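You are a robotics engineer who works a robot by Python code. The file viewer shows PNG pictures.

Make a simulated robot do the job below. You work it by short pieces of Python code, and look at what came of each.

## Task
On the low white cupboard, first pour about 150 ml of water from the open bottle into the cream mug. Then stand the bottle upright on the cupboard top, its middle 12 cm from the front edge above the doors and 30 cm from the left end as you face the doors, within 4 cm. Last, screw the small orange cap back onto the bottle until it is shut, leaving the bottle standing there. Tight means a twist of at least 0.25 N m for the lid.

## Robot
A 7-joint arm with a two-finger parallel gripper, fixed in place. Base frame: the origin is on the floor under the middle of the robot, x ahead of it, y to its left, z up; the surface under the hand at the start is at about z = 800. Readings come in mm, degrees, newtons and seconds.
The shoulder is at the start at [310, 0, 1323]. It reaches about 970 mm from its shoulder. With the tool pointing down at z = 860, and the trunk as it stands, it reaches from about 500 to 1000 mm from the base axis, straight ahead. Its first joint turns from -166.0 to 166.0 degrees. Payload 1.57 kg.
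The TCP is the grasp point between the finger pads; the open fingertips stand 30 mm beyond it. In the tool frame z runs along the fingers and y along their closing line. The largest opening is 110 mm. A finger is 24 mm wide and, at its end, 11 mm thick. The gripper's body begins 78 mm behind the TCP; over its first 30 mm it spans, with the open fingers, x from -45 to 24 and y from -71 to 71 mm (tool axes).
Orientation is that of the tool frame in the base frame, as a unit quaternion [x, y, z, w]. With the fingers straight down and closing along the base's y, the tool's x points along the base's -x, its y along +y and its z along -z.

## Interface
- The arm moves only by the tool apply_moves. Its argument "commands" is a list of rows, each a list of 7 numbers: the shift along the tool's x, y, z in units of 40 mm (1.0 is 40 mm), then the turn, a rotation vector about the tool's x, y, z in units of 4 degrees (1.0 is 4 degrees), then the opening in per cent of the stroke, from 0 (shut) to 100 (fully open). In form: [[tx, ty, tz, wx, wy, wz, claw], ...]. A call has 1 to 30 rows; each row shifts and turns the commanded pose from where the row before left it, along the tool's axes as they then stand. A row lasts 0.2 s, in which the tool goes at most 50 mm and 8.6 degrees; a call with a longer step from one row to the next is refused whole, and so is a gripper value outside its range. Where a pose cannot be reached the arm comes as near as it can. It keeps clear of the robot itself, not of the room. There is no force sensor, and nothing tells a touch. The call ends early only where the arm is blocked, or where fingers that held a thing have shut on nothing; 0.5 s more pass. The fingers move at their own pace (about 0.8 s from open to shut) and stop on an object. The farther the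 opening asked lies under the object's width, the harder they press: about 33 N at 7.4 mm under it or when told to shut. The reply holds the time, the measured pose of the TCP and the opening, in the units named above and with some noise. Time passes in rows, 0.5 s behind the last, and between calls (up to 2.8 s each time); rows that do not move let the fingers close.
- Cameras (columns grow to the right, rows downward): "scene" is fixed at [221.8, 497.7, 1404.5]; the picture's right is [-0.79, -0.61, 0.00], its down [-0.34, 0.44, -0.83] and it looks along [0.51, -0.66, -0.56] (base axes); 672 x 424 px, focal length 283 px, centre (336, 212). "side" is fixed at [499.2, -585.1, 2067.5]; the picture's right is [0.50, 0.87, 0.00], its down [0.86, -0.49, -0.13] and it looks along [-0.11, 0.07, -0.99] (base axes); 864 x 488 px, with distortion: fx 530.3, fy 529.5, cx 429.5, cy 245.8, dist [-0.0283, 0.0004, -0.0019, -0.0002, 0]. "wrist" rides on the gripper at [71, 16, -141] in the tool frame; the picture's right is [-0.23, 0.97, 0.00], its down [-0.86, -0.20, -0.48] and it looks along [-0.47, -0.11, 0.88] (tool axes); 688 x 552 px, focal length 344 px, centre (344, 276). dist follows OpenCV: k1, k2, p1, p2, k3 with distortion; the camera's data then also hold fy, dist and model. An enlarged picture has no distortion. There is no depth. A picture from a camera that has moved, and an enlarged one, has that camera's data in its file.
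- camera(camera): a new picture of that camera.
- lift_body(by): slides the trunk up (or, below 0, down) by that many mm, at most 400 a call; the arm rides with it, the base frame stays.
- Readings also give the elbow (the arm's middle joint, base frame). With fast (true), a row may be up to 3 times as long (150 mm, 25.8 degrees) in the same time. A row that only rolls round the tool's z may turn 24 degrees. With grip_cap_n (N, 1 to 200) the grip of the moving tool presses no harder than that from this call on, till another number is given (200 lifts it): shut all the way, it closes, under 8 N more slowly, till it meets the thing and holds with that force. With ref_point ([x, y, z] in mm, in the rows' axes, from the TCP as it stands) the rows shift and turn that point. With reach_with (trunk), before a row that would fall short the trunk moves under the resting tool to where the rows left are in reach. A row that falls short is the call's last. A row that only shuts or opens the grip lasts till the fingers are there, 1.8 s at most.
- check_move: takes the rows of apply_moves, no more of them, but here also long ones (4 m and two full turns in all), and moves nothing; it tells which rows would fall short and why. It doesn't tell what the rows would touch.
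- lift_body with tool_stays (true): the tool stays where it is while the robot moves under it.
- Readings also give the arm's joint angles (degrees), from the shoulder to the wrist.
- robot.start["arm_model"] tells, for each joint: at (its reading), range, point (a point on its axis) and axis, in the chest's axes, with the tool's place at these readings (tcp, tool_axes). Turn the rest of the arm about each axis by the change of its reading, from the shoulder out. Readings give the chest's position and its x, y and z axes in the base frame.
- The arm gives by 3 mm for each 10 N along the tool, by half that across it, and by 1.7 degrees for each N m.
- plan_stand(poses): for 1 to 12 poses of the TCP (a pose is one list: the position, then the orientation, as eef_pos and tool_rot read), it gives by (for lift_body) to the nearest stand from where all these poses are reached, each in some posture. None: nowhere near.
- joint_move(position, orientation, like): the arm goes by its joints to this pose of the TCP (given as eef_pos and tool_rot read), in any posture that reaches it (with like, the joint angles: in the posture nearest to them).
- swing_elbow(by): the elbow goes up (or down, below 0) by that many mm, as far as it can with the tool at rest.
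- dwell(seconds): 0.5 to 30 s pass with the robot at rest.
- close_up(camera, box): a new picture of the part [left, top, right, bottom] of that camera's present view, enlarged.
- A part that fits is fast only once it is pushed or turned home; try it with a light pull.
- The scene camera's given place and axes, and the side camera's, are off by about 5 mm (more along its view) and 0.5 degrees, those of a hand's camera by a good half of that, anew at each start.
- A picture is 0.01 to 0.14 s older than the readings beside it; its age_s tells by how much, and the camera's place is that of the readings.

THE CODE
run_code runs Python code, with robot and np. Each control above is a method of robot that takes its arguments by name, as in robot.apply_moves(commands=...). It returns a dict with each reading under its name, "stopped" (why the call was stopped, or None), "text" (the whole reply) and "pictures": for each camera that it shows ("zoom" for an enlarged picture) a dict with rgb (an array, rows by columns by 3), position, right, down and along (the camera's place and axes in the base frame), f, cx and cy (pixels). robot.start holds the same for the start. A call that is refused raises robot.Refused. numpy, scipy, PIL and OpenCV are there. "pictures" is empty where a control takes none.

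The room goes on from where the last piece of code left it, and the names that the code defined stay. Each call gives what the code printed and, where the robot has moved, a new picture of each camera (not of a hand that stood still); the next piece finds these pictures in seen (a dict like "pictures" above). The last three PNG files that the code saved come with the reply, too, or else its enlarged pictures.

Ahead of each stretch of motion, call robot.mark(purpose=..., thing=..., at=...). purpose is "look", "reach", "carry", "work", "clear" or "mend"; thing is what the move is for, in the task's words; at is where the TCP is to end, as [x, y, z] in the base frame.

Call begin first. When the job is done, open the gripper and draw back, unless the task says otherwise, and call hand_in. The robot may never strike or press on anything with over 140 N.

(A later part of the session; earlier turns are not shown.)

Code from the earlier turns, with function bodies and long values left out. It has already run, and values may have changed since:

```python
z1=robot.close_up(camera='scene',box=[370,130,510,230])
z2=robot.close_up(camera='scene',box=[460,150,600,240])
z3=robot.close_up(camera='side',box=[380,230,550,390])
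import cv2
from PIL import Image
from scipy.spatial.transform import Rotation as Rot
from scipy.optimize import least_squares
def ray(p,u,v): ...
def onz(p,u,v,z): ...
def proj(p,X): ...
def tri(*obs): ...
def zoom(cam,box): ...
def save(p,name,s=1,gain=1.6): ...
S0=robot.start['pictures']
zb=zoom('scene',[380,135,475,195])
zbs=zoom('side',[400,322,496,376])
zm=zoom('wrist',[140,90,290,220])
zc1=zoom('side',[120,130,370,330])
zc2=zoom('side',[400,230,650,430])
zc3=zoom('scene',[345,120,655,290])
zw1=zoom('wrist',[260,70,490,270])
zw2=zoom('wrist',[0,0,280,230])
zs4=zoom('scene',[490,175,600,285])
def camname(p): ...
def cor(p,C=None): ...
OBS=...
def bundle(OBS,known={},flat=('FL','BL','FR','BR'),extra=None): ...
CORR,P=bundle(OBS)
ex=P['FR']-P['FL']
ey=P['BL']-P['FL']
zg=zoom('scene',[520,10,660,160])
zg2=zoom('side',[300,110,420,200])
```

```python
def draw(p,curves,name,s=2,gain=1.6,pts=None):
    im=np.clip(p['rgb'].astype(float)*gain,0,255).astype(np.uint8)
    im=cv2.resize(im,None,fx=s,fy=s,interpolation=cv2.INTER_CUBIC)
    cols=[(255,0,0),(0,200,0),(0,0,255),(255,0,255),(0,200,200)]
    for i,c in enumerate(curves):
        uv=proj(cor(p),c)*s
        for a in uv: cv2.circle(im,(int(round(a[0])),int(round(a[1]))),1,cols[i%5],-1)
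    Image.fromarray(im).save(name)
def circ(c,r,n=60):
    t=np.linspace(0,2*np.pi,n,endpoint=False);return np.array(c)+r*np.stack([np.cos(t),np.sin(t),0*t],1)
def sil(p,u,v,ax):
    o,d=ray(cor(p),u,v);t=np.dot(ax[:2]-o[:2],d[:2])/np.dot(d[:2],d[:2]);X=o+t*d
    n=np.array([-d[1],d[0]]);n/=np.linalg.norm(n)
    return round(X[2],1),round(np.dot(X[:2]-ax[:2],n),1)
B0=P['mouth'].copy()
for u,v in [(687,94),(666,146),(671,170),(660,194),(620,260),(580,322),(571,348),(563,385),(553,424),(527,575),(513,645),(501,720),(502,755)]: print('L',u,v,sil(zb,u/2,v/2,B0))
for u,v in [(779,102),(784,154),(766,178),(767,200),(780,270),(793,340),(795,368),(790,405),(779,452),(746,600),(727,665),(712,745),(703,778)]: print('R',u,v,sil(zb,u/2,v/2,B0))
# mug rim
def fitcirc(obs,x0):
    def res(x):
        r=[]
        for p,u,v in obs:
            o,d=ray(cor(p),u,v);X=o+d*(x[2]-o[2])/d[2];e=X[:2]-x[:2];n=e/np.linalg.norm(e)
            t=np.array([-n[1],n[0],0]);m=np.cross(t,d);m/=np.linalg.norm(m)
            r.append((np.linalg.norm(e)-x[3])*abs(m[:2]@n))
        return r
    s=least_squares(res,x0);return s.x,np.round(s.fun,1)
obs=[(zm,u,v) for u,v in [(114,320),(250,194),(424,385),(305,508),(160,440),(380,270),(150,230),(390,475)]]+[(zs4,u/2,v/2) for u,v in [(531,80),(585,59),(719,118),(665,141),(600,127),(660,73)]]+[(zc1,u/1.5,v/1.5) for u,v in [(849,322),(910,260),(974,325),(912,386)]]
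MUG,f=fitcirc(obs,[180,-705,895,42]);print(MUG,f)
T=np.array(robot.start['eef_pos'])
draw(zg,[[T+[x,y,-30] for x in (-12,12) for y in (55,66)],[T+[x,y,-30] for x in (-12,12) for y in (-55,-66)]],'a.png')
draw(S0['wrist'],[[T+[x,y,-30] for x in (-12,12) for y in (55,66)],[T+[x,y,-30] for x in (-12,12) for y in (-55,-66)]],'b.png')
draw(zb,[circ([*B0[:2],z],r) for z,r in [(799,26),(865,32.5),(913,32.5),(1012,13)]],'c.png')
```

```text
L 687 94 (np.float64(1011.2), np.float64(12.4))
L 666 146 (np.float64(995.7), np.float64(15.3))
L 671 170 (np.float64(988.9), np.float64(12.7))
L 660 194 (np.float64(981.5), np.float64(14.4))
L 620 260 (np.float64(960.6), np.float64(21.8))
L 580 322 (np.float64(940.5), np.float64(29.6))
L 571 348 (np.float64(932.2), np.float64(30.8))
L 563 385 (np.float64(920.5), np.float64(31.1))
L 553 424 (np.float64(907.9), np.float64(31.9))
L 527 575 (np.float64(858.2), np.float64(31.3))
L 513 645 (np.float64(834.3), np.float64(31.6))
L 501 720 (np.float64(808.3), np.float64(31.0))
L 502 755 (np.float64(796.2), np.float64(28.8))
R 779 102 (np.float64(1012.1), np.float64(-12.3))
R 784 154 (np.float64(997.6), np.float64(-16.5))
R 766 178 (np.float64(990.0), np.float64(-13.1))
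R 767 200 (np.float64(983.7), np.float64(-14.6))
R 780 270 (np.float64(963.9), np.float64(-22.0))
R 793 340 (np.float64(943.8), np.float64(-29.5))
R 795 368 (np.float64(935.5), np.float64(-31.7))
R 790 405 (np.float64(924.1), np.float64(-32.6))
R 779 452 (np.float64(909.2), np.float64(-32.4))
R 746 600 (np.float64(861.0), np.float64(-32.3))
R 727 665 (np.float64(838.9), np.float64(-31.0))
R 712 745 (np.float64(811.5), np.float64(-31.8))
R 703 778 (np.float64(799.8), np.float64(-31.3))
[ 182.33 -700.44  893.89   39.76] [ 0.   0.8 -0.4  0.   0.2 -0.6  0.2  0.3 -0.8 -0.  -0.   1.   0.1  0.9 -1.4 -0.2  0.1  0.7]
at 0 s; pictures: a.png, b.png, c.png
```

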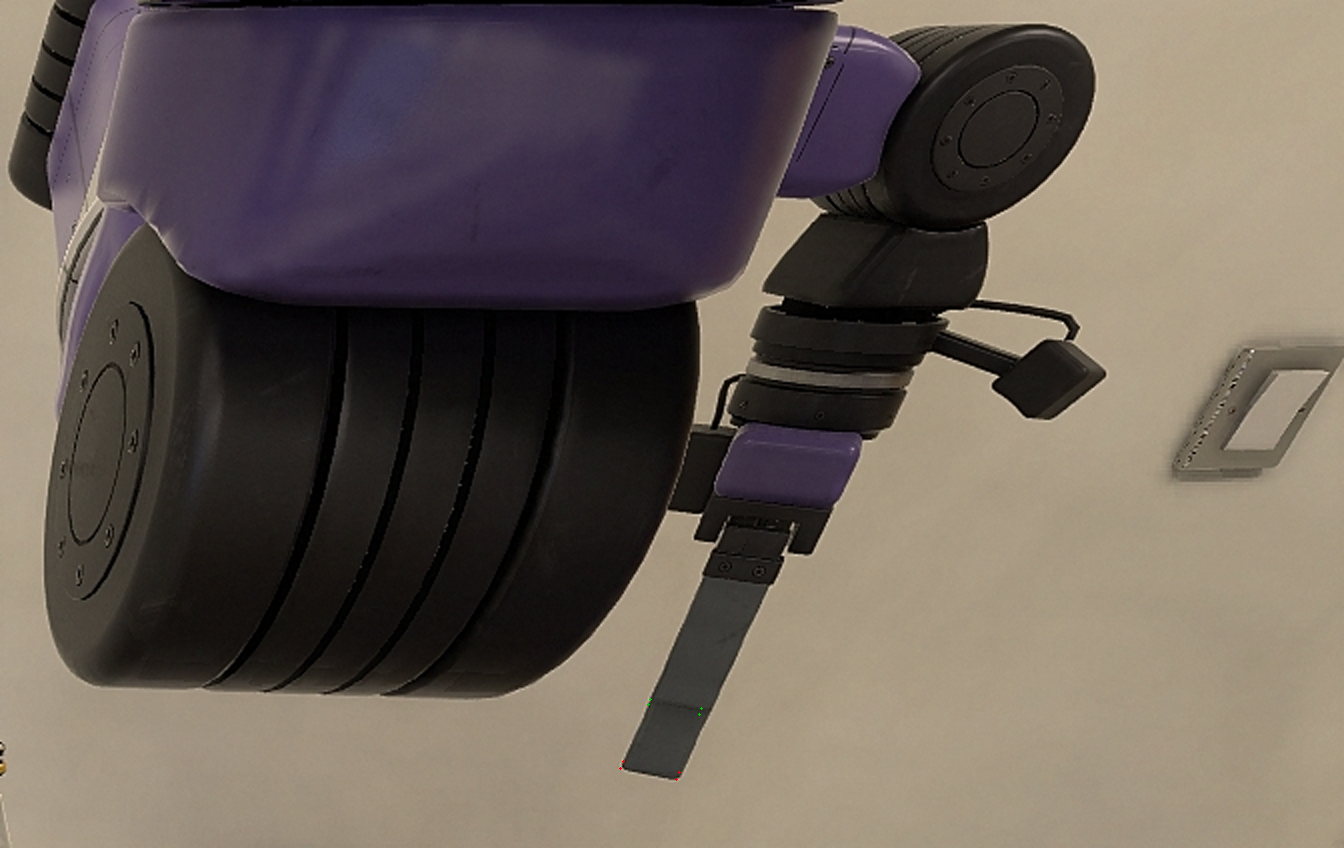

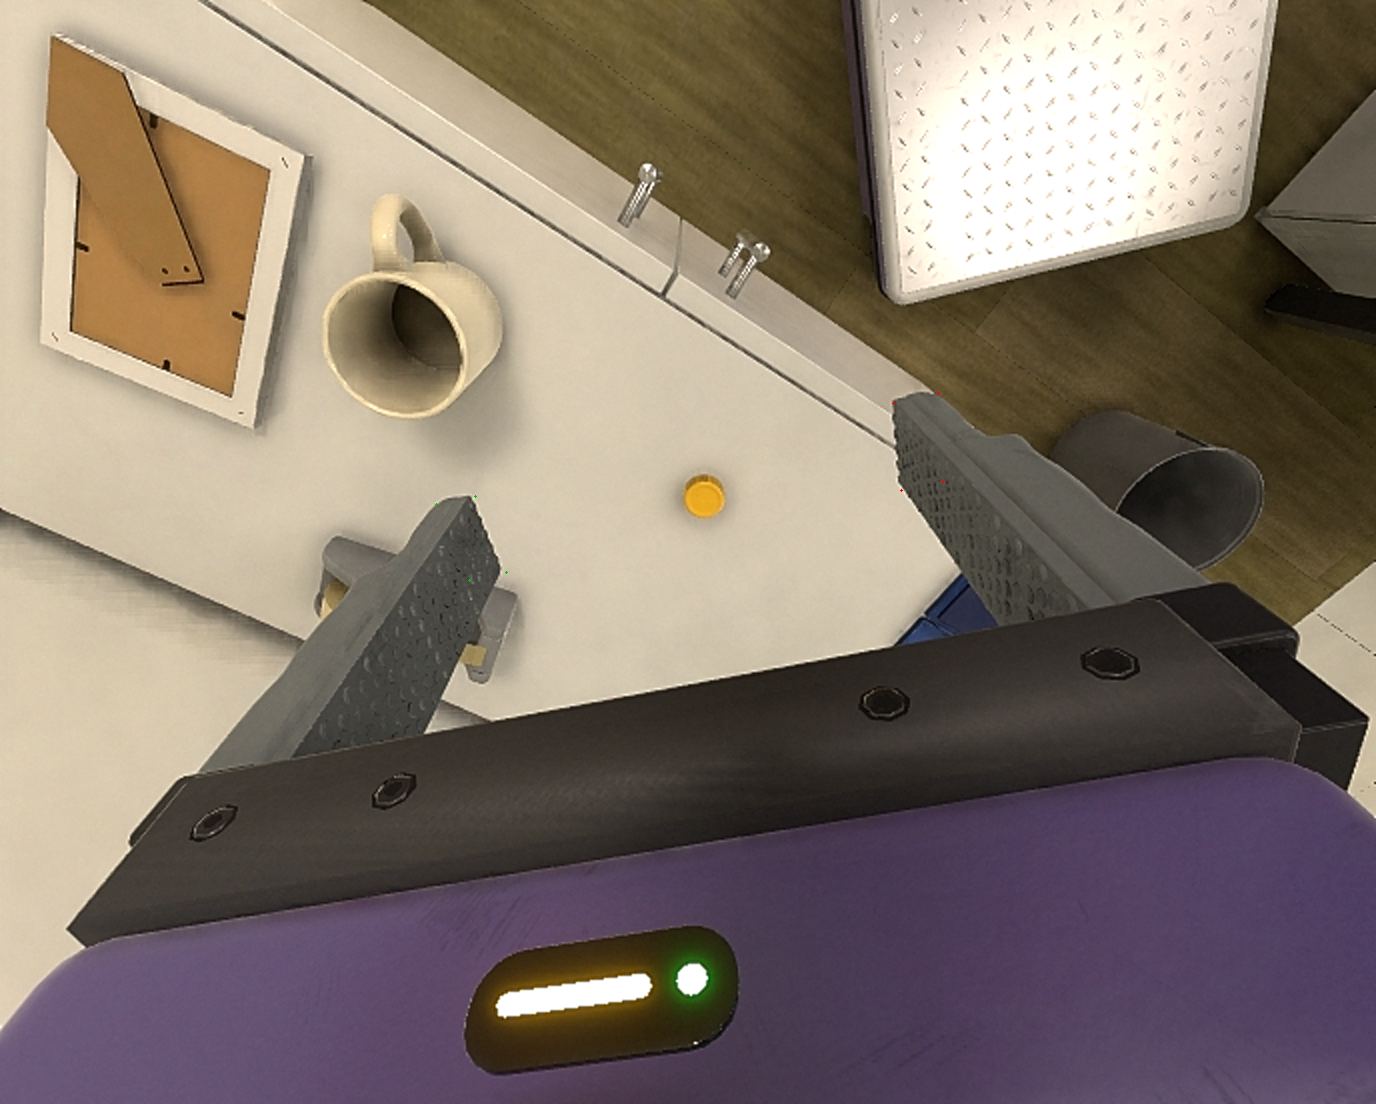

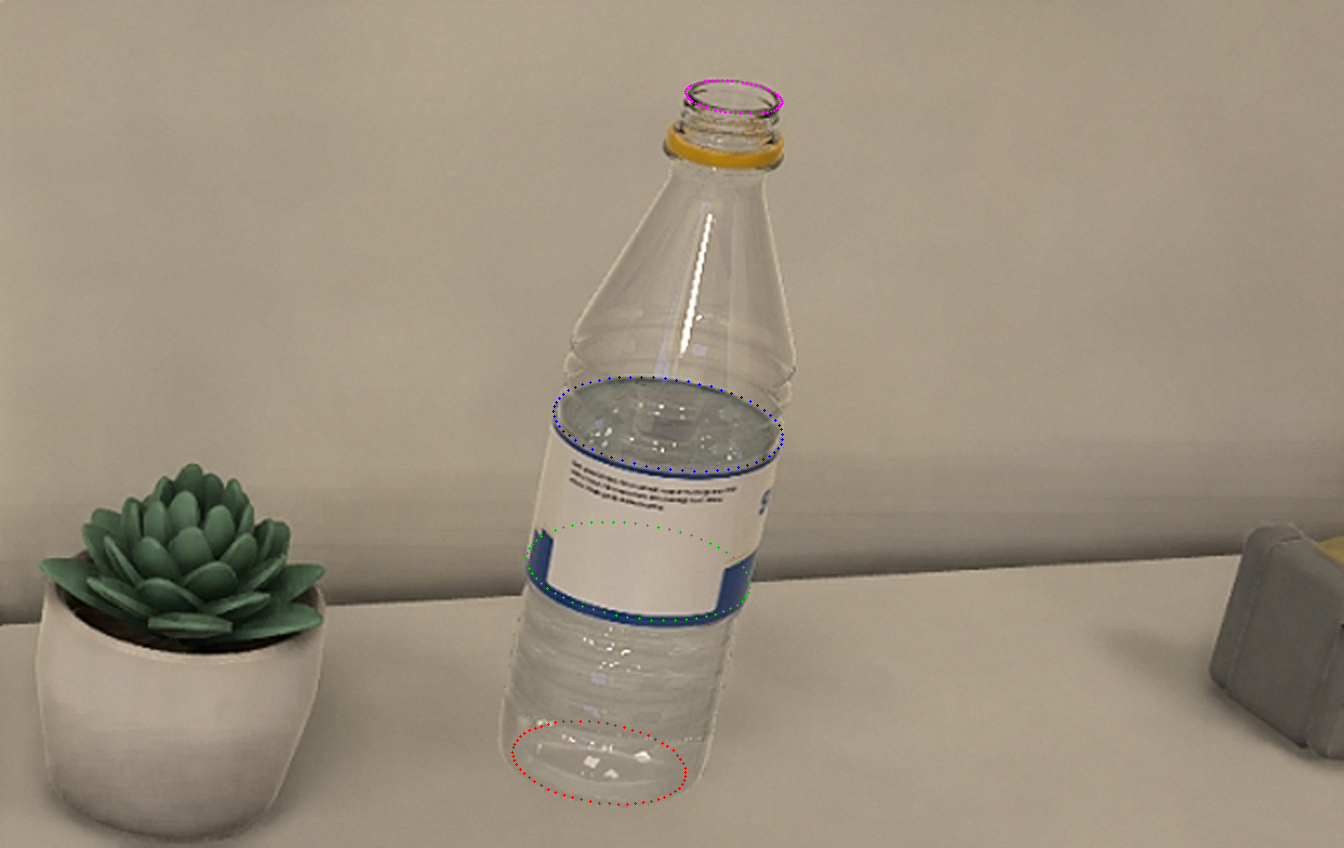

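```python
ZT=798.5
U=(P['FR']-P['FL']);U[2]=0;U/=np.linalg.norm(U);V=np.array([-U[1],U[0],0]);UP=np.array([0,0,1.])
O=np.array([*P['FL'][:2],0])
def W(u,v,z): return O+u*U+v*V+z*UP
def UV(X): X=np.array(X)-O;return np.array([X@U,X@V,X@UP]).T
print(U,V,'bottle',UV(B0),'mug',UV(MUG[:3]),'cap',UV(P['cap']),'tcp',UV(T),'shoulder',UV([310,0,1323]))
prof_h=np.array([1.5,4,10,130,137,143,164,184,191,213.5]);prof_r=np.array([26,29,31,31.2,30.5,28.8,21.2,13.7,11.5,10.8])
def vol(theta,head=0,ph=prof_h,pr=prof_r):
    h=np.linspace(ph[0],ph[-1],800);r=np.interp(h,ph,pr);t=np.radians(theta)
    lip=ph[-1]*np.cos(t)-pr[-1]*np.sin(t)+head
    s=np.clip((lip-h*np.cos(t))/np.sin(t)/r,-1,1)
    A=r*r*(np.pi/2+np.arcsin(s)+s*np.sqrt(1-s*s))
    return np.trapezoid(A,h)/1000
def volh(H,ph=prof_h,pr=prof_r):
    h=np.linspace(ph[0],H,400);return np.trapezoid(np.pi*np.interp(h,ph,pr)**2,h)/1000
V0=volh(114.5);print(V0,volh(213))
for th in range(70,95,1): print(th,round(V0-vol(th)),round(V0-vol(th,2)),end=' | ')
AM=robot.start['arm_model']
def fk(q,chest=None):
    R=np.eye(3);t=np.zeros(3);pts=[];axs=[]
    for i in range(7):
        p=np.array(AM['point'][i]);a=np.array(AM['axis'][i]);a/=np.linalg.norm(a)
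        pts.append(R@p+t);axs.append(R@a)
        Ri=Rot.from_rotvec(a*np.radians(q[i]-AM['at'][i])).as_matrix()
        t=t+R@(p-Ri@p);R=R@Ri
    c=np.array(chest if chest is not None else robot.start['chest position'])
    return R@np.array(AM['tcp'])+t+c,R@np.array(AM['tool_axes']).T,np.array(pts)+c,np.array(axs)
LIM=np.array(AM['range'])
def ik(p,R,q0,chest=None,it=60):
    q=np.array(q0,float)
    for _ in range(it):
        x,Rq,pts,axs=fk(q,chest)
        e=np.r_[(p-x)/300,Rot.from_matrix(R@Rq.T).as_rotvec()]
        if np.linalg.norm(e)<1e-4: break
        J=np.vstack([np.cross(axs,x-pts).T/300,axs.T])
        dq=J.T@np.linalg.solve(J@J.T+1e-3*np.eye(6),e)
        dq*=min(1,0.3/np.abs(dq).max())
        q=np.clip(q+np.degrees(dq),LIM[:,0],LIM[:,1])
    return q,np.linalg.norm(e)
def Rside(yaw=0,pitch=0):
    z=np.cos(np.radians(yaw))*V+np.sin(np.radians(yaw))*U
    R=np.stack([UP,np.cross(z,UP),z],1)
    return R@Rot.from_rotvec([0,-np.radians(pitch),0]).as_matrix()
q0=np.array(robot.start['joint angles']);R0=Rot.from_quat(robot.start['tool_rot']).as_matrix()
def slerp(Ra,Rb,s): return Ra@Rot.from_rotvec(s*Rot.from_matrix(Ra.T@Rb).as_rotvec()).as_matrix()
def Rz(a): return Rot.from_rotvec([0,0,np.radians(a)]).as_matrix()
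def sim(way,q,chest=None,n=8):
    for (pa,Ra),(pb,Rb) in zip(way[:-1],way[1:]):
        em=0
        for s in np.linspace(0,1,n+1)[1:]:
            q,e=ik(pa+s*(pb-pa),slerp(Ra,Rb,s),q,chest);em=max(e,em)
        print(UV(pb).round(0),q.round(0),round(em,3),'elbow',UV(fk(q,chest)[2][3]).round(0))
    return q
print()
way=[(T,R0),(W(259,170,900),Rside()),(W(259,289,890),Rside()),(W(480,85,930),Rside()@Rz(45)),(W(490,85,920),Rside()@Rz(88)),(W(300,110,890),Rside())]
sim(way,q0)
```

```text
[-0.71 -0.71  0.  ] [ 0.71 -0.71  0.  ] bottle [ 259.1   288.87 1011.91] mug [615.26  86.03 893.89] cap [399.09 103.81 810.94] tcp [ 483.88   -7.99 1146.  ] shoulder [  28.8  -317.69 1323.  ]
340.1843081720903 498.13421126229525
70 -121 -129 | 71 -116 -125 | 72 -110 -120 | 73 -104 -114 | 74 -96 -107 | 75 -87 -99 | 76 -77 -90 | 77 -65 -80 | 78 -51 -67 | 79 -35 -53 | 80 -16 -35 | 81 4 -16 | 82 26 5 | 83 48 27 | 84 71 49 | 85 94 72 | 86 117 95 | 87 140 119 | 88 163 142 | 89 186 165 | 90 208 187 | 91 229 209 | 92 249 230 | 93 268 250 | 94 285 269 | 
[259. 170. 900.] [  61.   77.  147.   96.  164.  113. -160.] 0.272 elbow [ 149.   27. 1210.]
[259. 289. 890.] [  58.   77.  147.   78.  164.   94. -158.] 0.264 elbow [ 133.   32. 1209.]
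[480.  85. 930.] [  89.   76.  142.   74.  152.  110. -104.] 0.205 elbow [ 297.  -72. 1204.]
[490.  85. 920.] [ 93.  77. 147.  70. 146. 106. -64.] 0.0 elbow [ 314.  -92. 1204.]
[300. 110. 890.] [  68.   73.  147.   95.  164.  115. -160.] 0.167 elbow [ 187.    1. 1182.]
at 0 s; pictures: none, as the robot has not moved
```

```python
for nm,p,u,v,z in [('plant',zc2,577/1.5,483/1.5,870),('plantedge',zc2,506/1.5,483/1.5,865),('tape1',zc1,1058/1.5,650/1.5,840),('tape2',zc1,830/1.5,632/1.5,840),('pad1',zc2,567/1.5,64/1.5,810),('pad2',zc2,513/1.5,274/1.5,810),('handle',zc1,890/1.5,222/1.5,860)]:
    print(nm,UV(onz(cor(p),u,v,z)))
C0=np.array(robot.start['chest position'])
rng=np.random.default_rng(0)
for dz in (0,-120,-220):
  for yaw in (0,15):
    print('dz',dz,'yaw',yaw)
    ch=C0+[0,0,dz];sol=[]
    for k in range(60):
        q,e=ik(W(259,289,890),Rside(yaw),rng.uniform(LIM[:,0],LIM[:,1]),ch)
        if e<1e-3 and q[1]>0 and q[0]>-30: sol.append(np.r_[q,UV(fk(q,ch)[2][3])])
    sol=np.array(sol);sol=sol[np.argsort(sol[:,2])]
    print(sol[::max(1,len(sol)//8)].round(0))
```

```text
plant [120.77 288.59 870.  ]
plantedge [162.29 300.14 865.  ]
tape1 [477.56 259.13 840.  ]
tape2 [621.63 285.74 840.  ]
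pad1 [183.01  28.65 810.  ]
pad2 [183.87 172.24 810.  ]
handle [655.53  22.26 860.  ]
dz 0 yaw 0
[[ 104.   73. -147.   77.  -64.  -64.  -19.  324. -119. 1181.]
 [ 107.   71. -143.   77.  113.   60.  159.  328. -135. 1170.]
 [ 131.   41. -105.   77. -119.  -21.  -18.  269. -264. 1030.]
 [ 132.   38. -102.   77. -126.  -18.  -13.  258. -269. 1020.]
 [ 134.   30.  -92.   77. -164.  -13.   15.  220. -276.  994.]
 [ 134.   28.  -89.   77.   -1.   12. -151.  207. -276.  987.]
 [ 122.   14.  -58.   77.  116.  -22.   75.  131. -262.  959.]
 [  90.    9.  -16.   77.  100.  -30.   82.   90. -243.  953.]
 [  50.   10.   33.   77.   90.  -38.   83.   59. -222.  954.]
 [  36.   13.   52.   77.  -95.   42.  -97.   42. -208.  957.]
 [  32.   55.  121.   77.   36.  -85.   57.   -9.  -16. 1091.]]
dz 0 yaw 15
[[  98.   73. -147.   81.  -42.  -75.  -30.  302.  -91. 1180.]
 [ 120.   52. -121.   82.  -66.  -50.  -50.  301. -211. 1076.]
 [ 133.   18.  -84.   82. -106.  -11.  -55.  150. -275.  962.]
 [ 125.   11.  -68.   81.   24.    4.  166.  109. -269.  952.]
 [ 124.   10.  -66.   82. -164.   -4.   -6.  106. -268.  951.]
 [ 122.   10.  -62.   81.    0.    4. -172.  101. -267.  951.]
 [ 119.    9.  -58.   81.  164.   -4.   23.   95. -265.  950.]
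 [  52.    5.   19.   81.  105.  -11.   73.   50. -248.  947.]
 [  16.   10.   63.   82.  -87.   18. -103.   18. -230.  951.]
 [   7.   33.  102.   81. -109.   44. -109.  -64. -136.  999.]
 [  40.   73.  147.   81.   26.  -85.   33.   18.   37. 1180.]]
dz -120 yaw 0
[[ 107.   90. -145.   97.  126.   64.  155.  356. -122. 1170.]
 [ 138.   39.  -95.   97.  -23.   -6. -119.  266. -294.  903.]
 [ 138.   38.  -94.   97.  164.    6.   54.  262. -294.  901.]
 [ 139.   32.  -89.   97.   40.   -7.  172.  233. -293.  880.]
 [ 122.   13.  -53.   97.   67.  -26.  126.  128. -264.  837.]
 [  71.    9.    7.   97.   66.  -37.  118.   75. -235.  832.]
 [  32.   13.   54.   97. -117.   45.  -68.   34. -204.  838.]
 [  23.   17.   67.   97. -118.   50.  -72.   15. -187.  844.]
 [  20.   21.   74.   97.   60.  -53.  106.    0. -172.  851.]
 [  18.   48.  103.   97. -136.   78.  -94.  -62.  -54.  942.]
 [  49.   91.  147.   97.   -3.  -99.   33.   74.   61. 1176.]]
dz -120 yaw 15
[[  99.   90. -147.  102.  -33.  -79.  -33.  327.  -79. 1175.]
 [ 117.   73. -126.  102.  135.   62.  124.  362. -180. 1073.]
 [ 131.   50. -108.  102.  130.   40.   99.  309. -262.  948.]
 [ 135.   18.  -80.  102.  164.   17.   33.  151. -280.  842.]
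 [ 128.   12.  -67.  102.    3.  -16. -172.  115. -272.  833.]
 [ 108.    7.  -43.  102. -161.   17.  -13.   84. -261.  829.]
 [   2.   27.   90.  102.   50.  -38.  107.  -61. -168.  863.]
 [  28.   81.  134.  102.   28.  -83.   50.  -56.   46. 1119.]
 [  39.   90.  147.  102.   17.  -89.   35.    9.   63. 1175.]]
dz -220 yaw 0
[[ 105.  106. -147.  109.  -45.  -66.  -22.  344. -114. 1178.]
 [ 136.   53.  -96.  109.  164.   19.   68.  332. -286.  872.]
 [ 136.   41.  -86.  109. -164.   19.   26.  282. -286.  818.]
 [ 135.   35.  -80.  109.   29.  -21. -172.  254. -281.  795.]
 [ 116.   18.  -47.  109. -133.   35.  -27.  155. -246.  749.]
 [ 106.   15.  -34.  109.   49.  -38.  148.  134. -235.  744.]
 [  77.   13.   -0.  109. -130.   44.  -40.   95. -213.  741.]
 [  36.   19.   49.  109.   49.  -55.  128.   36. -170.  750.]
 [  22.   70.  108.  109. -155.   92.  -99.  -73.   23.  962.]
 [  35.   94.  129.  109.    3.  -99.   51.   -5.   64. 1104.]
 [  49.  106.  147.  109.  -12.  -98.   31.   78.   54. 1178.]]
dz -220 yaw 15
[[ 114.   92. -128.  113.  149.   69.  129.  374. -152. 1094.]
 [ 123.   77. -115.  113.  146.   58.  110.  382. -209. 1002.]
 [  83.   11.  -16.  113.   14.  -34.  171.   86. -229.  735.]
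 [  16.   19.   64.  113. -153.   41.  -40.  -10. -177.  749.]
 [  10.   25.   74.  113.   30.  -44.  132.  -39. -157.  763.]
 [   6.   47.   94.  113. -146.   58.  -75. -114.  -78.  841.]
 [  11.   67.  108.  113. -150.   70.  -97. -134.   -9.  946.]
 [  40.  106.  147.  113.    8.  -89.   32.   18.   57. 1180.]]
at 0 s; pictures: none, as the robot has not moved
```

```python
GB=UV(B0);GM=UV(MUG[:3])
for yaw in (10,18):
  Rs=Rside(yaw);zd=Rs[:,2];yd=Rs[:,1]
  g=W(GB[0],GB[1],888);pre=g-zd*260+UP*70;m=W(GM[0],GM[1],0)
  for like in ([32,55,121,100,36,-85,57],[7,33,102,100,71,-44,71],[36,13,52,100,85,-42,83],[20,70,125,110,30,-70,50],[36,13,52,100,-95,42,-97],[100,70,147,100,-30,-70,0]):
    q,e=ik(pre,Rs,like)
    path=[fk(q0+s*(q-q0))[0] for s in np.linspace(0,1,7)]
    print('yaw',yaw,q.round(0),round(e,3),'elbow',UV(fk(q)[2][3]).round(0),'path',UV(path).round(0).tolist()[1:-1])
    sim([(pre,Rs),(g,Rs),(m-yd*130+UP*930,Rs@Rz(45)),(m-yd*135+UP*920,Rs@Rz(89)),(W(300,110,888),Rs)],q)
```

```text
yaw 10 [  15.   56.  147.  124.   56. -112.   73.] 0.035 elbow [-102.  -48. 1085.] path [[521.0, -40.0, 1058.0], [545.0, -54.0, 1023.0], [537.0, -32.0, 1020.0], [479.0, 19.0, 1019.0], [365.0, 57.0, 998.0]]
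[259. 289. 888.] [ 27.  59. 127.  80.  42. -77.  52.] 0.0 elbow [ -38.  -11. 1105.]
[487. 109. 930.] [  65.   57.  116.   79.   25. -103.  107.] 0.0 elbow [ 167.  -37. 1103.]
[482. 109. 920.] [  69.   63.  125.   78.   13. -106.  141.] 0.0 elbow [ 194.  -30. 1134.]
[300. 110. 888.] [  30.   52.  135.   99.   45. -102.   63.] 0.0 elbow [ -18.  -38. 1066.]
yaw 10 [ -7.  45. 147. 124.  68. -92.  83.] 0.062 elbow [-156. -149. 1033.] path [[489.0, -10.0, 1041.0], [489.0, -13.0, 987.0], [473.0, 2.0, 976.0], [422.0, 36.0, 984.0], [328.0, 62.0, 985.0]]
[259. 289. 888.] [ 17.  44. 112.  80.  57. -63.  65.] 0.0 elbow [ -61.  -76. 1041.]
[487. 109. 930.] [ 58.  41.  98.  79.  47. -92. 122.] 0.0 elbow [ 124.  -86. 1034.]
[482. 109. 920.] [ 60.  47. 106.  78.  39. -97. 159.] 0.0 elbow [ 136.  -64. 1058.]
[300. 110. 888.] [ 13.  38. 129.  99.  61. -86.  74.] 0.0 elbow [ -60. -117. 1010.]
yaw 10 [ 52. -35.  22. 124. 100. -15.  92.] 0.0 elbow [  19. -509.  991.] path [[566.0, -129.0, 1113.0], [617.0, -182.0, 1164.0], [618.0, -131.0, 1219.0], [549.0, -19.0, 1200.0], [408.0, 60.0, 1092.0]]
[259. 289. 888.] [ 44.   7.  32.  80.  96. -21.  79.] 0.0 elbow [  48. -240.  949.]
[487. 109. 930.] [ 75.  16.  47.  79.  78. -66. 136.] 0.0 elbow [ 118. -220.  964.]
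[482. 109. 920.] [ 62.  21.  68.  78.  71. -73. 172.] 0.069 elbow [ 108. -185.  973.]
[300. 110. 888.] [ 39. -17.  41.  99. 111. -25.  80.] 0.0 elbow [  62. -401.  951.]
yaw 10 [  15.   56.  147.  124.   56. -112.   72.] 0.035 elbow [-101.  -47. 1086.] path [[522.0, -40.0, 1058.0], [546.0, -55.0, 1023.0], [538.0, -32.0, 1021.0], [480.0, 18.0, 1019.0], [365.0, 57.0, 998.0]]
[259. 289. 888.] [ 27.  59. 127.  80.  42. -77.  52.] 0.0 elbow [ -38.  -10. 1106.]
[487. 109. 930.] [  65.   57.  116.   79.   24. -103.  107.] 0.0 elbow [ 168.  -37. 1104.]
[482. 109. 920.] [  70.   64.  125.   78.   12. -106.  141.] 0.0 elbow [ 195.  -29. 1135.]
[300. 110. 888.] [  30.   52.  135.   99.   45. -102.   63.] 0.0 elbow [ -17.  -37. 1067.]
yaw 10 [ 52. -35.  22. 124. -80.  15. -87.] 0.0 elbow [  19. -509.  991.] path [[505.0, -218.0, 1168.0], [494.0, -261.0, 1311.0], [453.0, -135.0, 1391.0], [386.0, 26.0, 1316.0], [301.0, 92.0, 1134.0]]
[259. 289. 888.] [  44.    7.   32.   80.  -84.   21. -101.] 0.0 elbow [  48. -240.  949.]
[487. 109. 930.] [  75.   16.   47.   79. -102.   66.  -44.] 0.0 elbow [ 118. -220.  964.]
[482. 109. 920.] [  73.   16.   49.   78. -101.   66.   -2.] 0.0 elbow [ 115. -220.  963.]
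[300. 110. 888.] [ 55. -14.  30.  99. -77.  31. -97.] 0.0 elbow [  37. -382.  946.]
yaw 10 [  86.   86.  147.  131.  -38. -115.  -17.] 0.848 elbow [ 292.  -47. 1263.] path [[554.0, -183.0, 1100.0], [602.0, -292.0, 1093.0], [631.0, -309.0, 1055.0], [596.0, -258.0, 964.0], [473.0, -176.0, 892.0]]
[259. 289. 888.] [ 32.  63. 133.  80.  35. -81.  47.] 0.002 elbow [ -19.    9. 1130.]
[487. 109. 930.] [  68.   63.  123.   79.   15. -106.  100.] 0.0 elbow [ 190.  -29. 1131.]
[482. 109. 920.] [  74.   68.  132.   78.    2. -107.  133.] 0.0 elbow [ 221.  -29. 1160.]
[300. 110. 888.] [  36.   57.  138.   99.   38. -107.   57.] 0.0 elbow [   9.  -14. 1091.]
yaw 18 [-13.  56. 147. 127.  70. -83.  75.] 0.223 elbow [-213. -144. 1083.] path [[477.0, 3.0, 1048.0], [465.0, 10.0, 994.0], [440.0, 27.0, 981.0], [386.0, 58.0, 992.0], [292.0, 86.0, 1003.0]]
[259. 289. 888.] [ 13.  48. 116.  81.  61. -56.  59.] 0.049 elbow [ -84.  -69. 1055.]
[492. 126. 930.] [ 52.  44. 103.  82.  48. -84. 120.] 0.0 elbow [  97.  -67. 1042.]
[487. 128. 920.] [ 55.  51. 112.  81.  40. -89. 157.] 0.0 elbow [ 112.  -43. 1071.]
[300. 110. 888.] [  9.  42. 133. 101.  63. -79.  71.] 0.0 elbow [ -87. -108. 1025.]
yaw 18 [-23.  52. 147. 127.  73. -74.  78.] 0.24 elbow [-223. -192. 1064.] path [[462.0, 14.0, 1042.0], [438.0, 24.0, 981.0], [408.0, 38.0, 963.0], [357.0, 63.0, 975.0], [272.0, 87.0, 993.0]]
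[259. 289. 888.] [ 10.  43. 112.  81.  65. -51.  63.] 0.048 elbow [ -84.  -93. 1035.]
[492. 126. 930.] [ 50.  38.  98.  82.  53. -79. 124.] 0.0 elbow [  89.  -90. 1022.]
[487. 128. 920.] [ 52.  45. 106.  81.  46. -84. 162.] 0.0 elbow [  98.  -63. 1046.]
[300. 110. 888.] [  4.  39. 133. 101.  66. -73.  74.] 0.0 elbow [ -93. -135. 1010.]
yaw 18 [ 47. -37.  12. 126.  95.   6.  93.] 0.0 elbow [  31. -520.  997.] path [[551.0, -124.0, 1119.0], [591.0, -167.0, 1170.0], [583.0, -109.0, 1221.0], [508.0, 1.0, 1198.0], [365.0, 74.0, 1091.0]]
[259. 289. 888.] [ 20.   8.  55.  81. 103. -12.  70.] 0.0 elbow [  25. -237.  949.]
[492. 126. 930.] [ 58.  17.  63.  82.  75. -57. 136.] 0.0 elbow [  92. -201.  964.]
[487. 128. 920.] [ 49.  28.  86.  81.  64. -69. 172.] 0.015 elbow [  80. -142.  987.]
[300. 110. 888.] [-12.  29. 134. 101.  75. -60.  79.] 0.0 elbow [ -92. -206.  978.]
yaw 18 [-14.  56. 147. 127.  70. -82.  75.] 0.224 elbow [-213. -145. 1082.] path [[477.0, 4.0, 1048.0], [464.0, 10.0, 994.0], [439.0, 27.0, 981.0], [385.0, 58.0, 991.0], [291.0, 86.0, 1003.0]]
[259. 289. 888.] [ 13.  48. 116.  81.  61. -56.  59.] 0.049 elbow [ -84.  -70. 1055.]
[492. 126. 930.] [ 52.  44. 103.  82.  48. -84. 120.] 0.0 elbow [  97.  -68. 1042.]
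[487. 128. 920.] [ 55.  50. 112.  81.  40. -89. 157.] 0.0 elbow [ 112.  -43. 1070.]
[300. 110. 888.] [  9.  42. 133. 101.  63. -79.  71.] 0.0 elbow [ -87. -109. 1024.]
yaw 18 [ 47. -37.  12. 126. -85.  -6. -88.] 0.0 elbow [  30. -520.  997.] path [[518.0, -216.0, 1188.0], [509.0, -225.0, 1348.0], [453.0, -61.0, 1409.0], [363.0, 100.0, 1297.0], [266.0, 132.0, 1105.0]]
[259. 289. 888.] [  19.    8.   56.   81.  -77.   12. -110.] 0.0 elbow [  25. -237.  949.]
[492. 126. 930.] [  58.   17.   63.   82. -106.   57.  -44.] 0.0 elbow [  91. -200.  964.]
[487. 128. 920.] [  55.   18.   67.   81. -105.   58.   -3.] 0.0 elbow [  87. -196.  965.]
[300. 110. 888.] [  48.  -18.   30.  101.  -65.   14. -107.] 0.0 elbow [  44. -403.  950.]
yaw 18 [  36.   75.  147.  131.   41. -115.   46.] 0.637 elbow [  -5.   41. 1196.] path [[536.0, -75.0, 1077.0], [570.0, -117.0, 1058.0], [577.0, -110.0, 1064.0], [538.0, -56.0, 1064.0], [440.0, 7.0, 1044.0]]
[259. 289. 888.] [ 19.  56. 125.  81.  53. -65.  53.] 0.087 elbow [ -74.  -31. 1092.]
[492. 126. 930.] [ 56.  53. 113.  82.  37. -91. 112.] 0.0 elbow [ 120.  -35. 1082.]
[487. 128. 920.] [ 61.  60. 122.  81.  27. -96. 147.] 0.0 elbow [ 146.  -18. 1116.]
[300. 110. 888.] [ 19.  50. 136. 101.  55. -88.  66.] 0.0 elbow [ -66.  -61. 1055.]
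at 0 s; pictures: none, as the robot has not moved
```

```python
Rs=Rside(10);zd=Rs[:,2];yd=Rs[:,1]
g=W(GB[0],GB[1],888);pre=g-zd*165+UP*40
qg,e=ik(g,Rs,[22,52,120,80,50,-70,58]);qp=sim([(g,Rs),(pre,Rs)],qg)
print(UV([fk(q0+s*(qp-q0))[0] for s in np.linspace(0,1,11)]).round(0))
def show(r):
    global LAST
    LAST=r
    Rm=Rot.from_quat(r['tool_rot']).as_matrix()
    print('t',r['time_s'],'stopped',r['stopped'],'uvz',UV(r['eef_pos']),'err',np.array(r['eef_pos'])-CMD[0],'roterr(tool)',np.degrees(Rot.from_matrix(CMD[1].T@Rm).as_rotvec()),'open',r['opening'],'q',r['joint angles'],'elbow',UV(r['elbow']).round(0),'chest',r['chest position'][2])
robot.mark(purpose='reach',thing='open bottle',at=g.tolist())
r=robot.joint_move(position=pre.tolist(),orientation=Rot.from_matrix(Rs).as_quat().tolist(),like=qp.tolist())
CMD=[pre.copy(),Rs.copy()]
print(r['text']);show(r)
```

```text
[230. 126. 928.] [  7.  51. 137. 111.  56. -90.  72.] 0.0 elbow [-123.  -82. 1063.]
[[ 483.  -11. 1147.]
 [ 501.  -14. 1090.]
 [ 517.  -15. 1050.]
 [ 529.   -8. 1026.]
 [ 532.   10. 1013.]
 [ 522.   39. 1006.]
 [ 495.   74. 1000.]
 [ 449.  109.  990.]
 [ 386.  134.  974.]
 [ 311.  142.  952.]
 [ 230.  126.  928.]]
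time_s: 5.5
eef_pos: [481.9, -456.6, 927.4]
tool_rot: [0.627, -0.325, 0.628, 0.328]
opening: 109.9
joint angles: [6.1, 50.5, 136.7, 110.7, 56.8, -89.1, 72.3]
elbow: [582.3, -54.8, 1060.2]
trunk travel left (down, up): [-498.0, 112.0]
chest position: [309.0, -0.2, 1323.5]
chest axes: [[1.0, 0.0, -0.0005], [0.0, 1.0, 0.0002], [0.0005, -0.0002, 1.0]]
t 5.5 stopped None uvz [231.1  126.28 927.4 ] err [-0.53 -0.4  -0.6 ] roterr(tool) [-0.1   0.18 -0.18] open 109.9 q [6.1, 50.5, 136.7, 110.7, 56.8, -89.1, 72.3] elbow [-124.  -86. 1060.] chest 1323.5
at 5 s; pictures: scene, wrist, side
```

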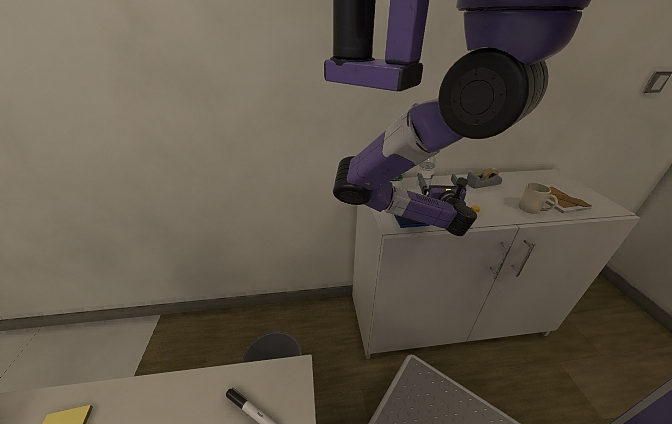

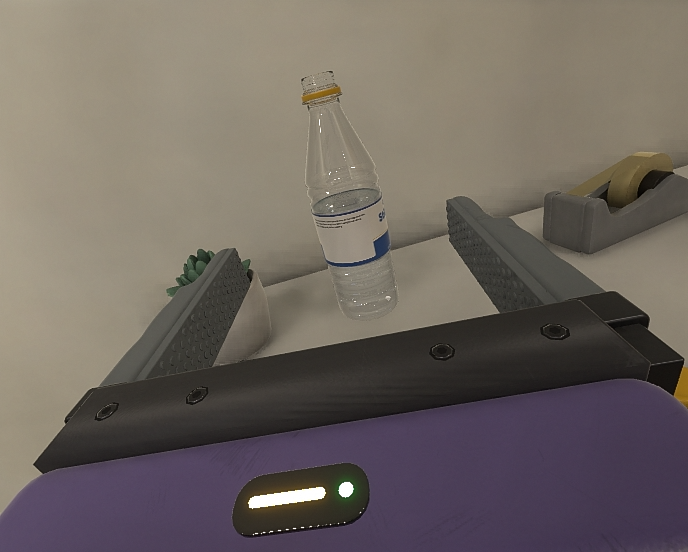

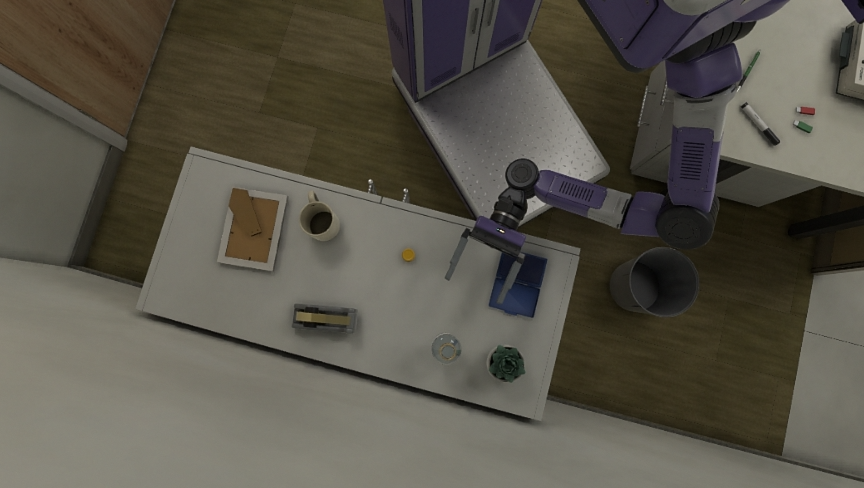

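```python
zwb=zoom('wrist',[200,55,500,335]);
draw(zwb,[circ([*B0[:2],z],r) for z,r in [(799,26),(863,32),(913,31.2),(1012,12.4)]],'a.png')
zme=zoom('side',[270,190,366,244]);save(zme,'b.png',1.5,2)
zwn=zoom('wrist',[265,55,385,150]);save(zwn,'c.png',1.5)
for z in (zwb,zme,zwn): print({a:b for a,b in z.items() if a in('f','cx','cy')},z['rgb'].shape)
```

```text
{'f': 677.2, 'cx': 332.2, 'cy': 435.7} (552, 688, 3)
{'f': 4757.9, 'cx': 1433.9, 'cy': 501.9} (486, 864, 3)
{'f': 1969.4, 'cx': 452.9, 'cy': 1270.7} (552, 688, 3)
at 5 s; pictures: a.png, b.png, c.png
```

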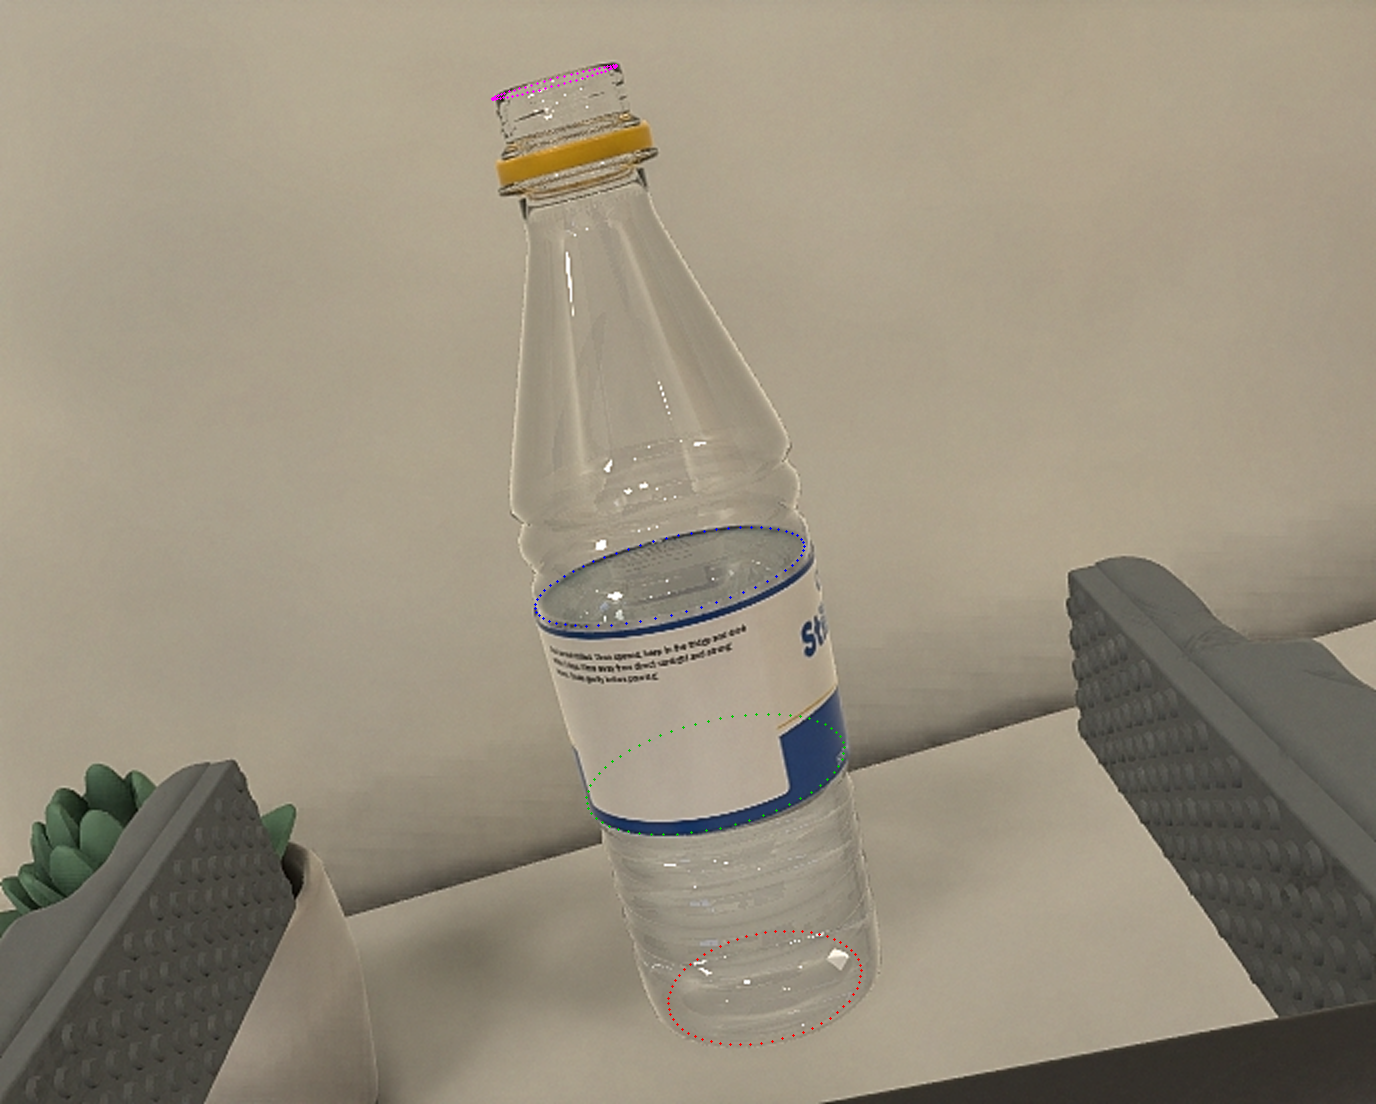

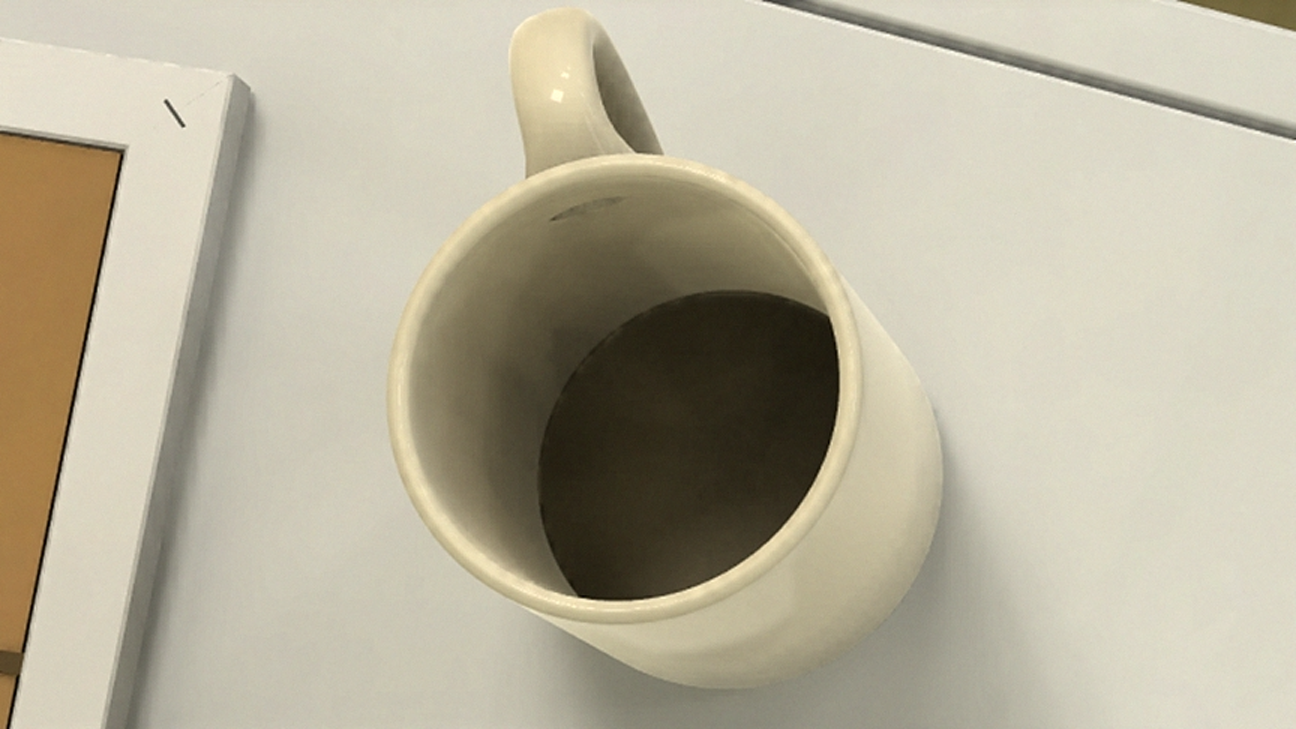

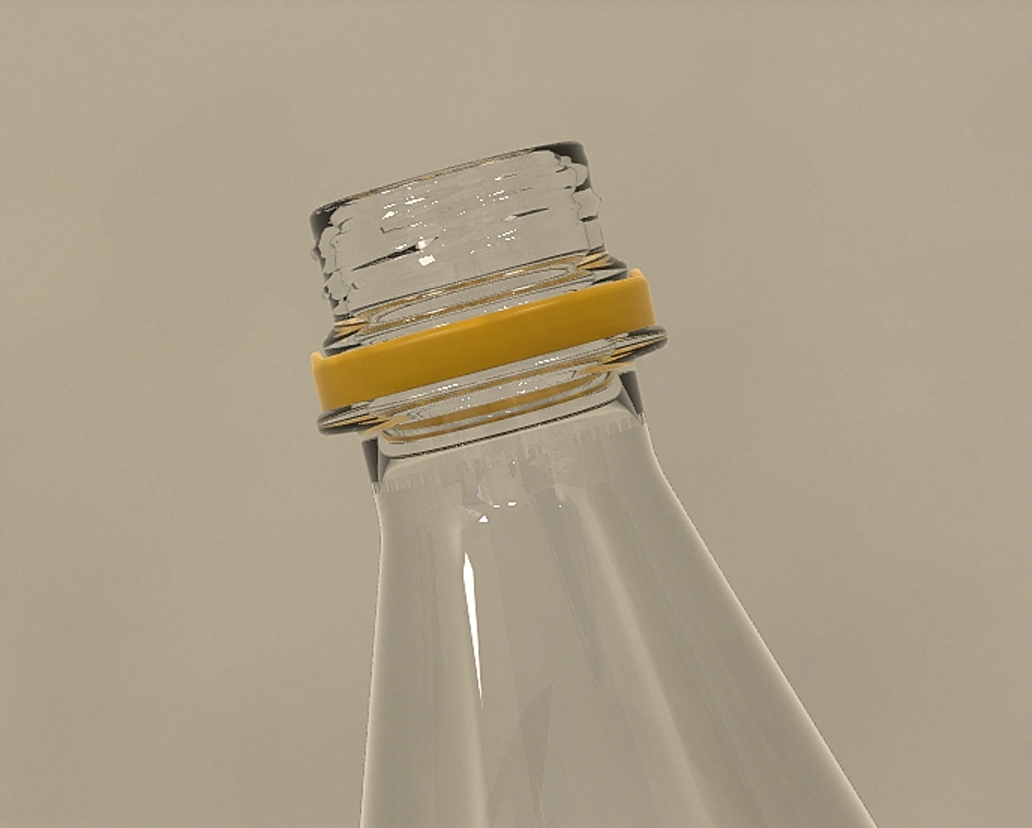

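```python
for (u1,v1),(u2,v2) in [((310,214),(583,143)),((312,355),(644,270)),((322,410),(655,326)),((317,425),(667,335)),((375,492),(645,420)),((382,535),(661,468)),((361,826),(850,780))]:
    print(sil(zwn,u1/1.5,v1/1.5,B0),sil(zwn,u2/1.5,v2/1.5,B0))
for (u1,v1),(u2,v2) in [((511,485),(780,420)),((511,512),(791,447)),((526,526),(785,460)),((520,545),(800,478)),((538,625),(813,555)),((594,812),(846,760)),((637,970),(877,915))]:
    print(sil(zwb,u1/2,v1/2,B0),sil(zwb,u2/2,v2/2,B0))
def rows_from(poses,claw,start=None):
    p,R=start or CMD;rows=[]
    cl=np.broadcast_to(claw,len(poses))
    for (pn,Rn),c in zip(poses,cl):
        rows.append([*(R.T@(pn-p)/40),*(np.degrees(Rot.from_matrix(R.T@Rn).as_rotvec())/4),float(c)]);p,R=pn,Rn
    return [[float(a) for a in r] for r in rows]
def go(poses,claw,**kw):
    global CMD
    rows=rows_from(poses,claw)
    assert len(rows)<=30,len(rows)
    r=robot.apply_moves(commands=rows,**kw)
    CMD=[np.array(poses[-1][0],float),poses[-1][1].copy()]
    show(r)
    if r['stopped']: print(r['text'])
    return r
def ease(n,a=0.3):
    t=(np.arange(n)+.5)/n;w=np.minimum(1,np.minimum(t,1-t)/a);return np.cumsum(w)/w.sum()
def bez(pts,s):
    pts=[np.array(p,float) for p in pts]
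    while len(pts)>1: pts=[a+s*(b-a) for a,b in zip(pts[:-1],pts[1:])]
    return pts[0]
def curve(pts,Rb,n,start=None,a=0.3):
    p,Ra=start or CMD;pts=[p]+list(pts)
    ss=np.linspace(0,1,200);c=np.array([bez(pts,s) for s in ss]);L=np.r_[0,np.cumsum(np.linalg.norm(np.diff(c,axis=0),axis=1))]+1e-9*ss
    return [(bez(pts,np.interp(e*L[-1],L,ss)),slerp(Ra,Rb,e)) for e in ease(n,a)]
Mxy=np.array([MUG[0],MUG[1],0])
LIP=np.array([1012-888,11.5,0])
def pourpose(th,back,z): 
    R=Rs@Rz(th);return (Mxy-yd*back+UP*z-R@LIP,R)
tgt=W(300,112,888)
way=[(g,Rs),(g+UP*50,Rs),(W(430,125,930),Rs@Rz(15)),pourpose(60,35,965),pourpose(80,14,918),pourpose(91,14,915),pourpose(60,35,965),(tgt+UP*45,Rs),(tgt,Rs)]
print([UV(w[0]).round(0) for w in way])
print(robot.check_move(commands=rows_from(way,100))['text'])
```

```text
(np.float64(1012.3), np.float64(11.7)) (np.float64(1012.2), np.float64(-13.2))
(np.float64(1001.6), np.float64(14.6)) (np.float64(1001.5), np.float64(-16.2))
(np.float64(997.2), np.float64(15.0)) (np.float64(996.9), np.float64(-16.2))
(np.float64(996.1), np.float64(15.8)) (np.float64(996.0), np.float64(-17.1))
(np.float64(989.6), np.float64(12.1)) (np.float64(989.7), np.float64(-13.6))
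(np.float64(985.9), np.float64(12.5)) (np.float64(985.5), np.float64(-14.1))
(np.float64(961.9), np.float64(21.3)) (np.float64(955.1), np.float64(-25.7))
(np.float64(940.8), np.float64(29.0)) (np.float64(940.5), np.float64(-31.0))
(np.float64(935.3), np.float64(30.5)) (np.float64(934.5), np.float64(-32.3))
(np.float64(931.5), np.float64(28.2)) (np.float64(932.0), np.float64(-30.5))
(np.float64(927.9), np.float64(30.6)) (np.float64(927.6), np.float64(-33.0))
(np.float64(909.4), np.float64(31.6)) (np.float64(910.2), np.float64(-32.8))
(np.float64(860.7), np.float64(30.9)) (np.float64(858.9), np.float64(-32.0))
(np.float64(814.0), np.float64(31.3)) (np.float64(814.2), np.float64(-32.7))
[array([259., 289., 888.]), array([259., 289., 938.]), array([430., 125., 930.]), array([469., 112., 913.]), array([479., 110., 908.]), array([480., 110., 929.]), array([469., 112., 913.]), array([300., 112., 933.]), array([300., 112., 888.])]
every row is in reach
at 5 s; pictures: scene, wrist, side
```

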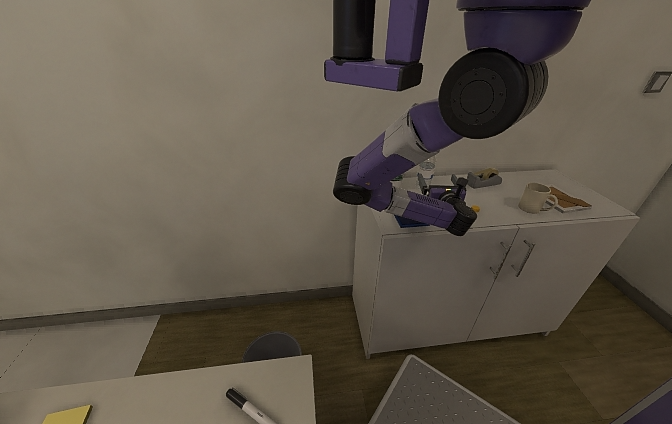

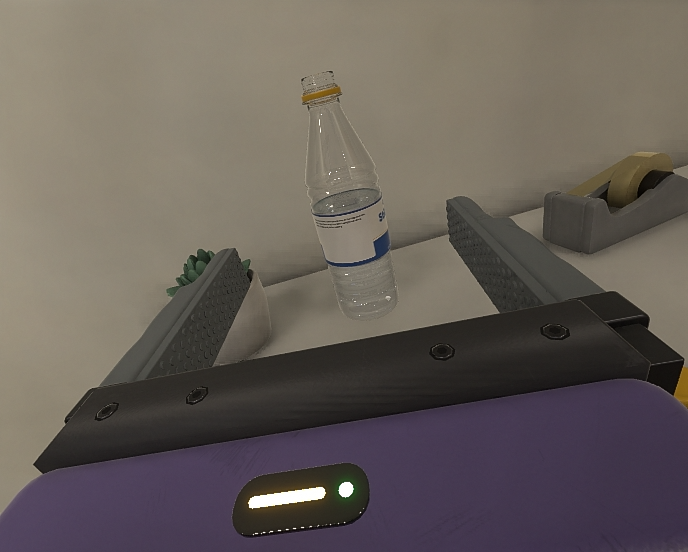

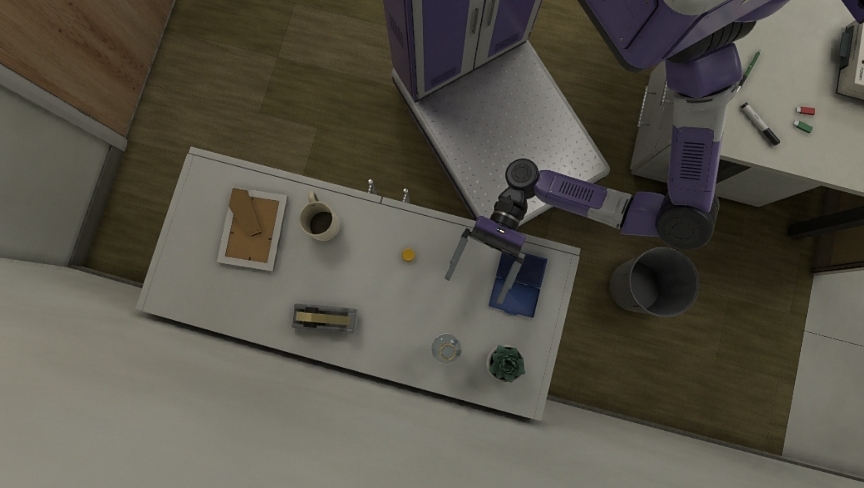

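```python
g=W(GB[0],GB[1],889)+zd*2
robot.mark(purpose='reach',thing='open bottle',at=g.tolist())
ps=curve([g-zd*70,g],Rs,9)
r=go(ps+[ps[-1]]*2,[90]*10+[0],grip_cap_n=22)
```

```text
t 9.4 stopped None uvz [260.46 291.82 888.9 ] err [-0.02 -1.41 -0.1 ] roterr(tool) [ 0.04 -0.11  0.03] open 60.2 q [20.9, 50.8, 118.0, 80.4, 50.7, -69.4, 60.3] elbow [ -54.  -40. 1070.] chest 1323.5
at 9 s; pictures: scene, wrist, side
```

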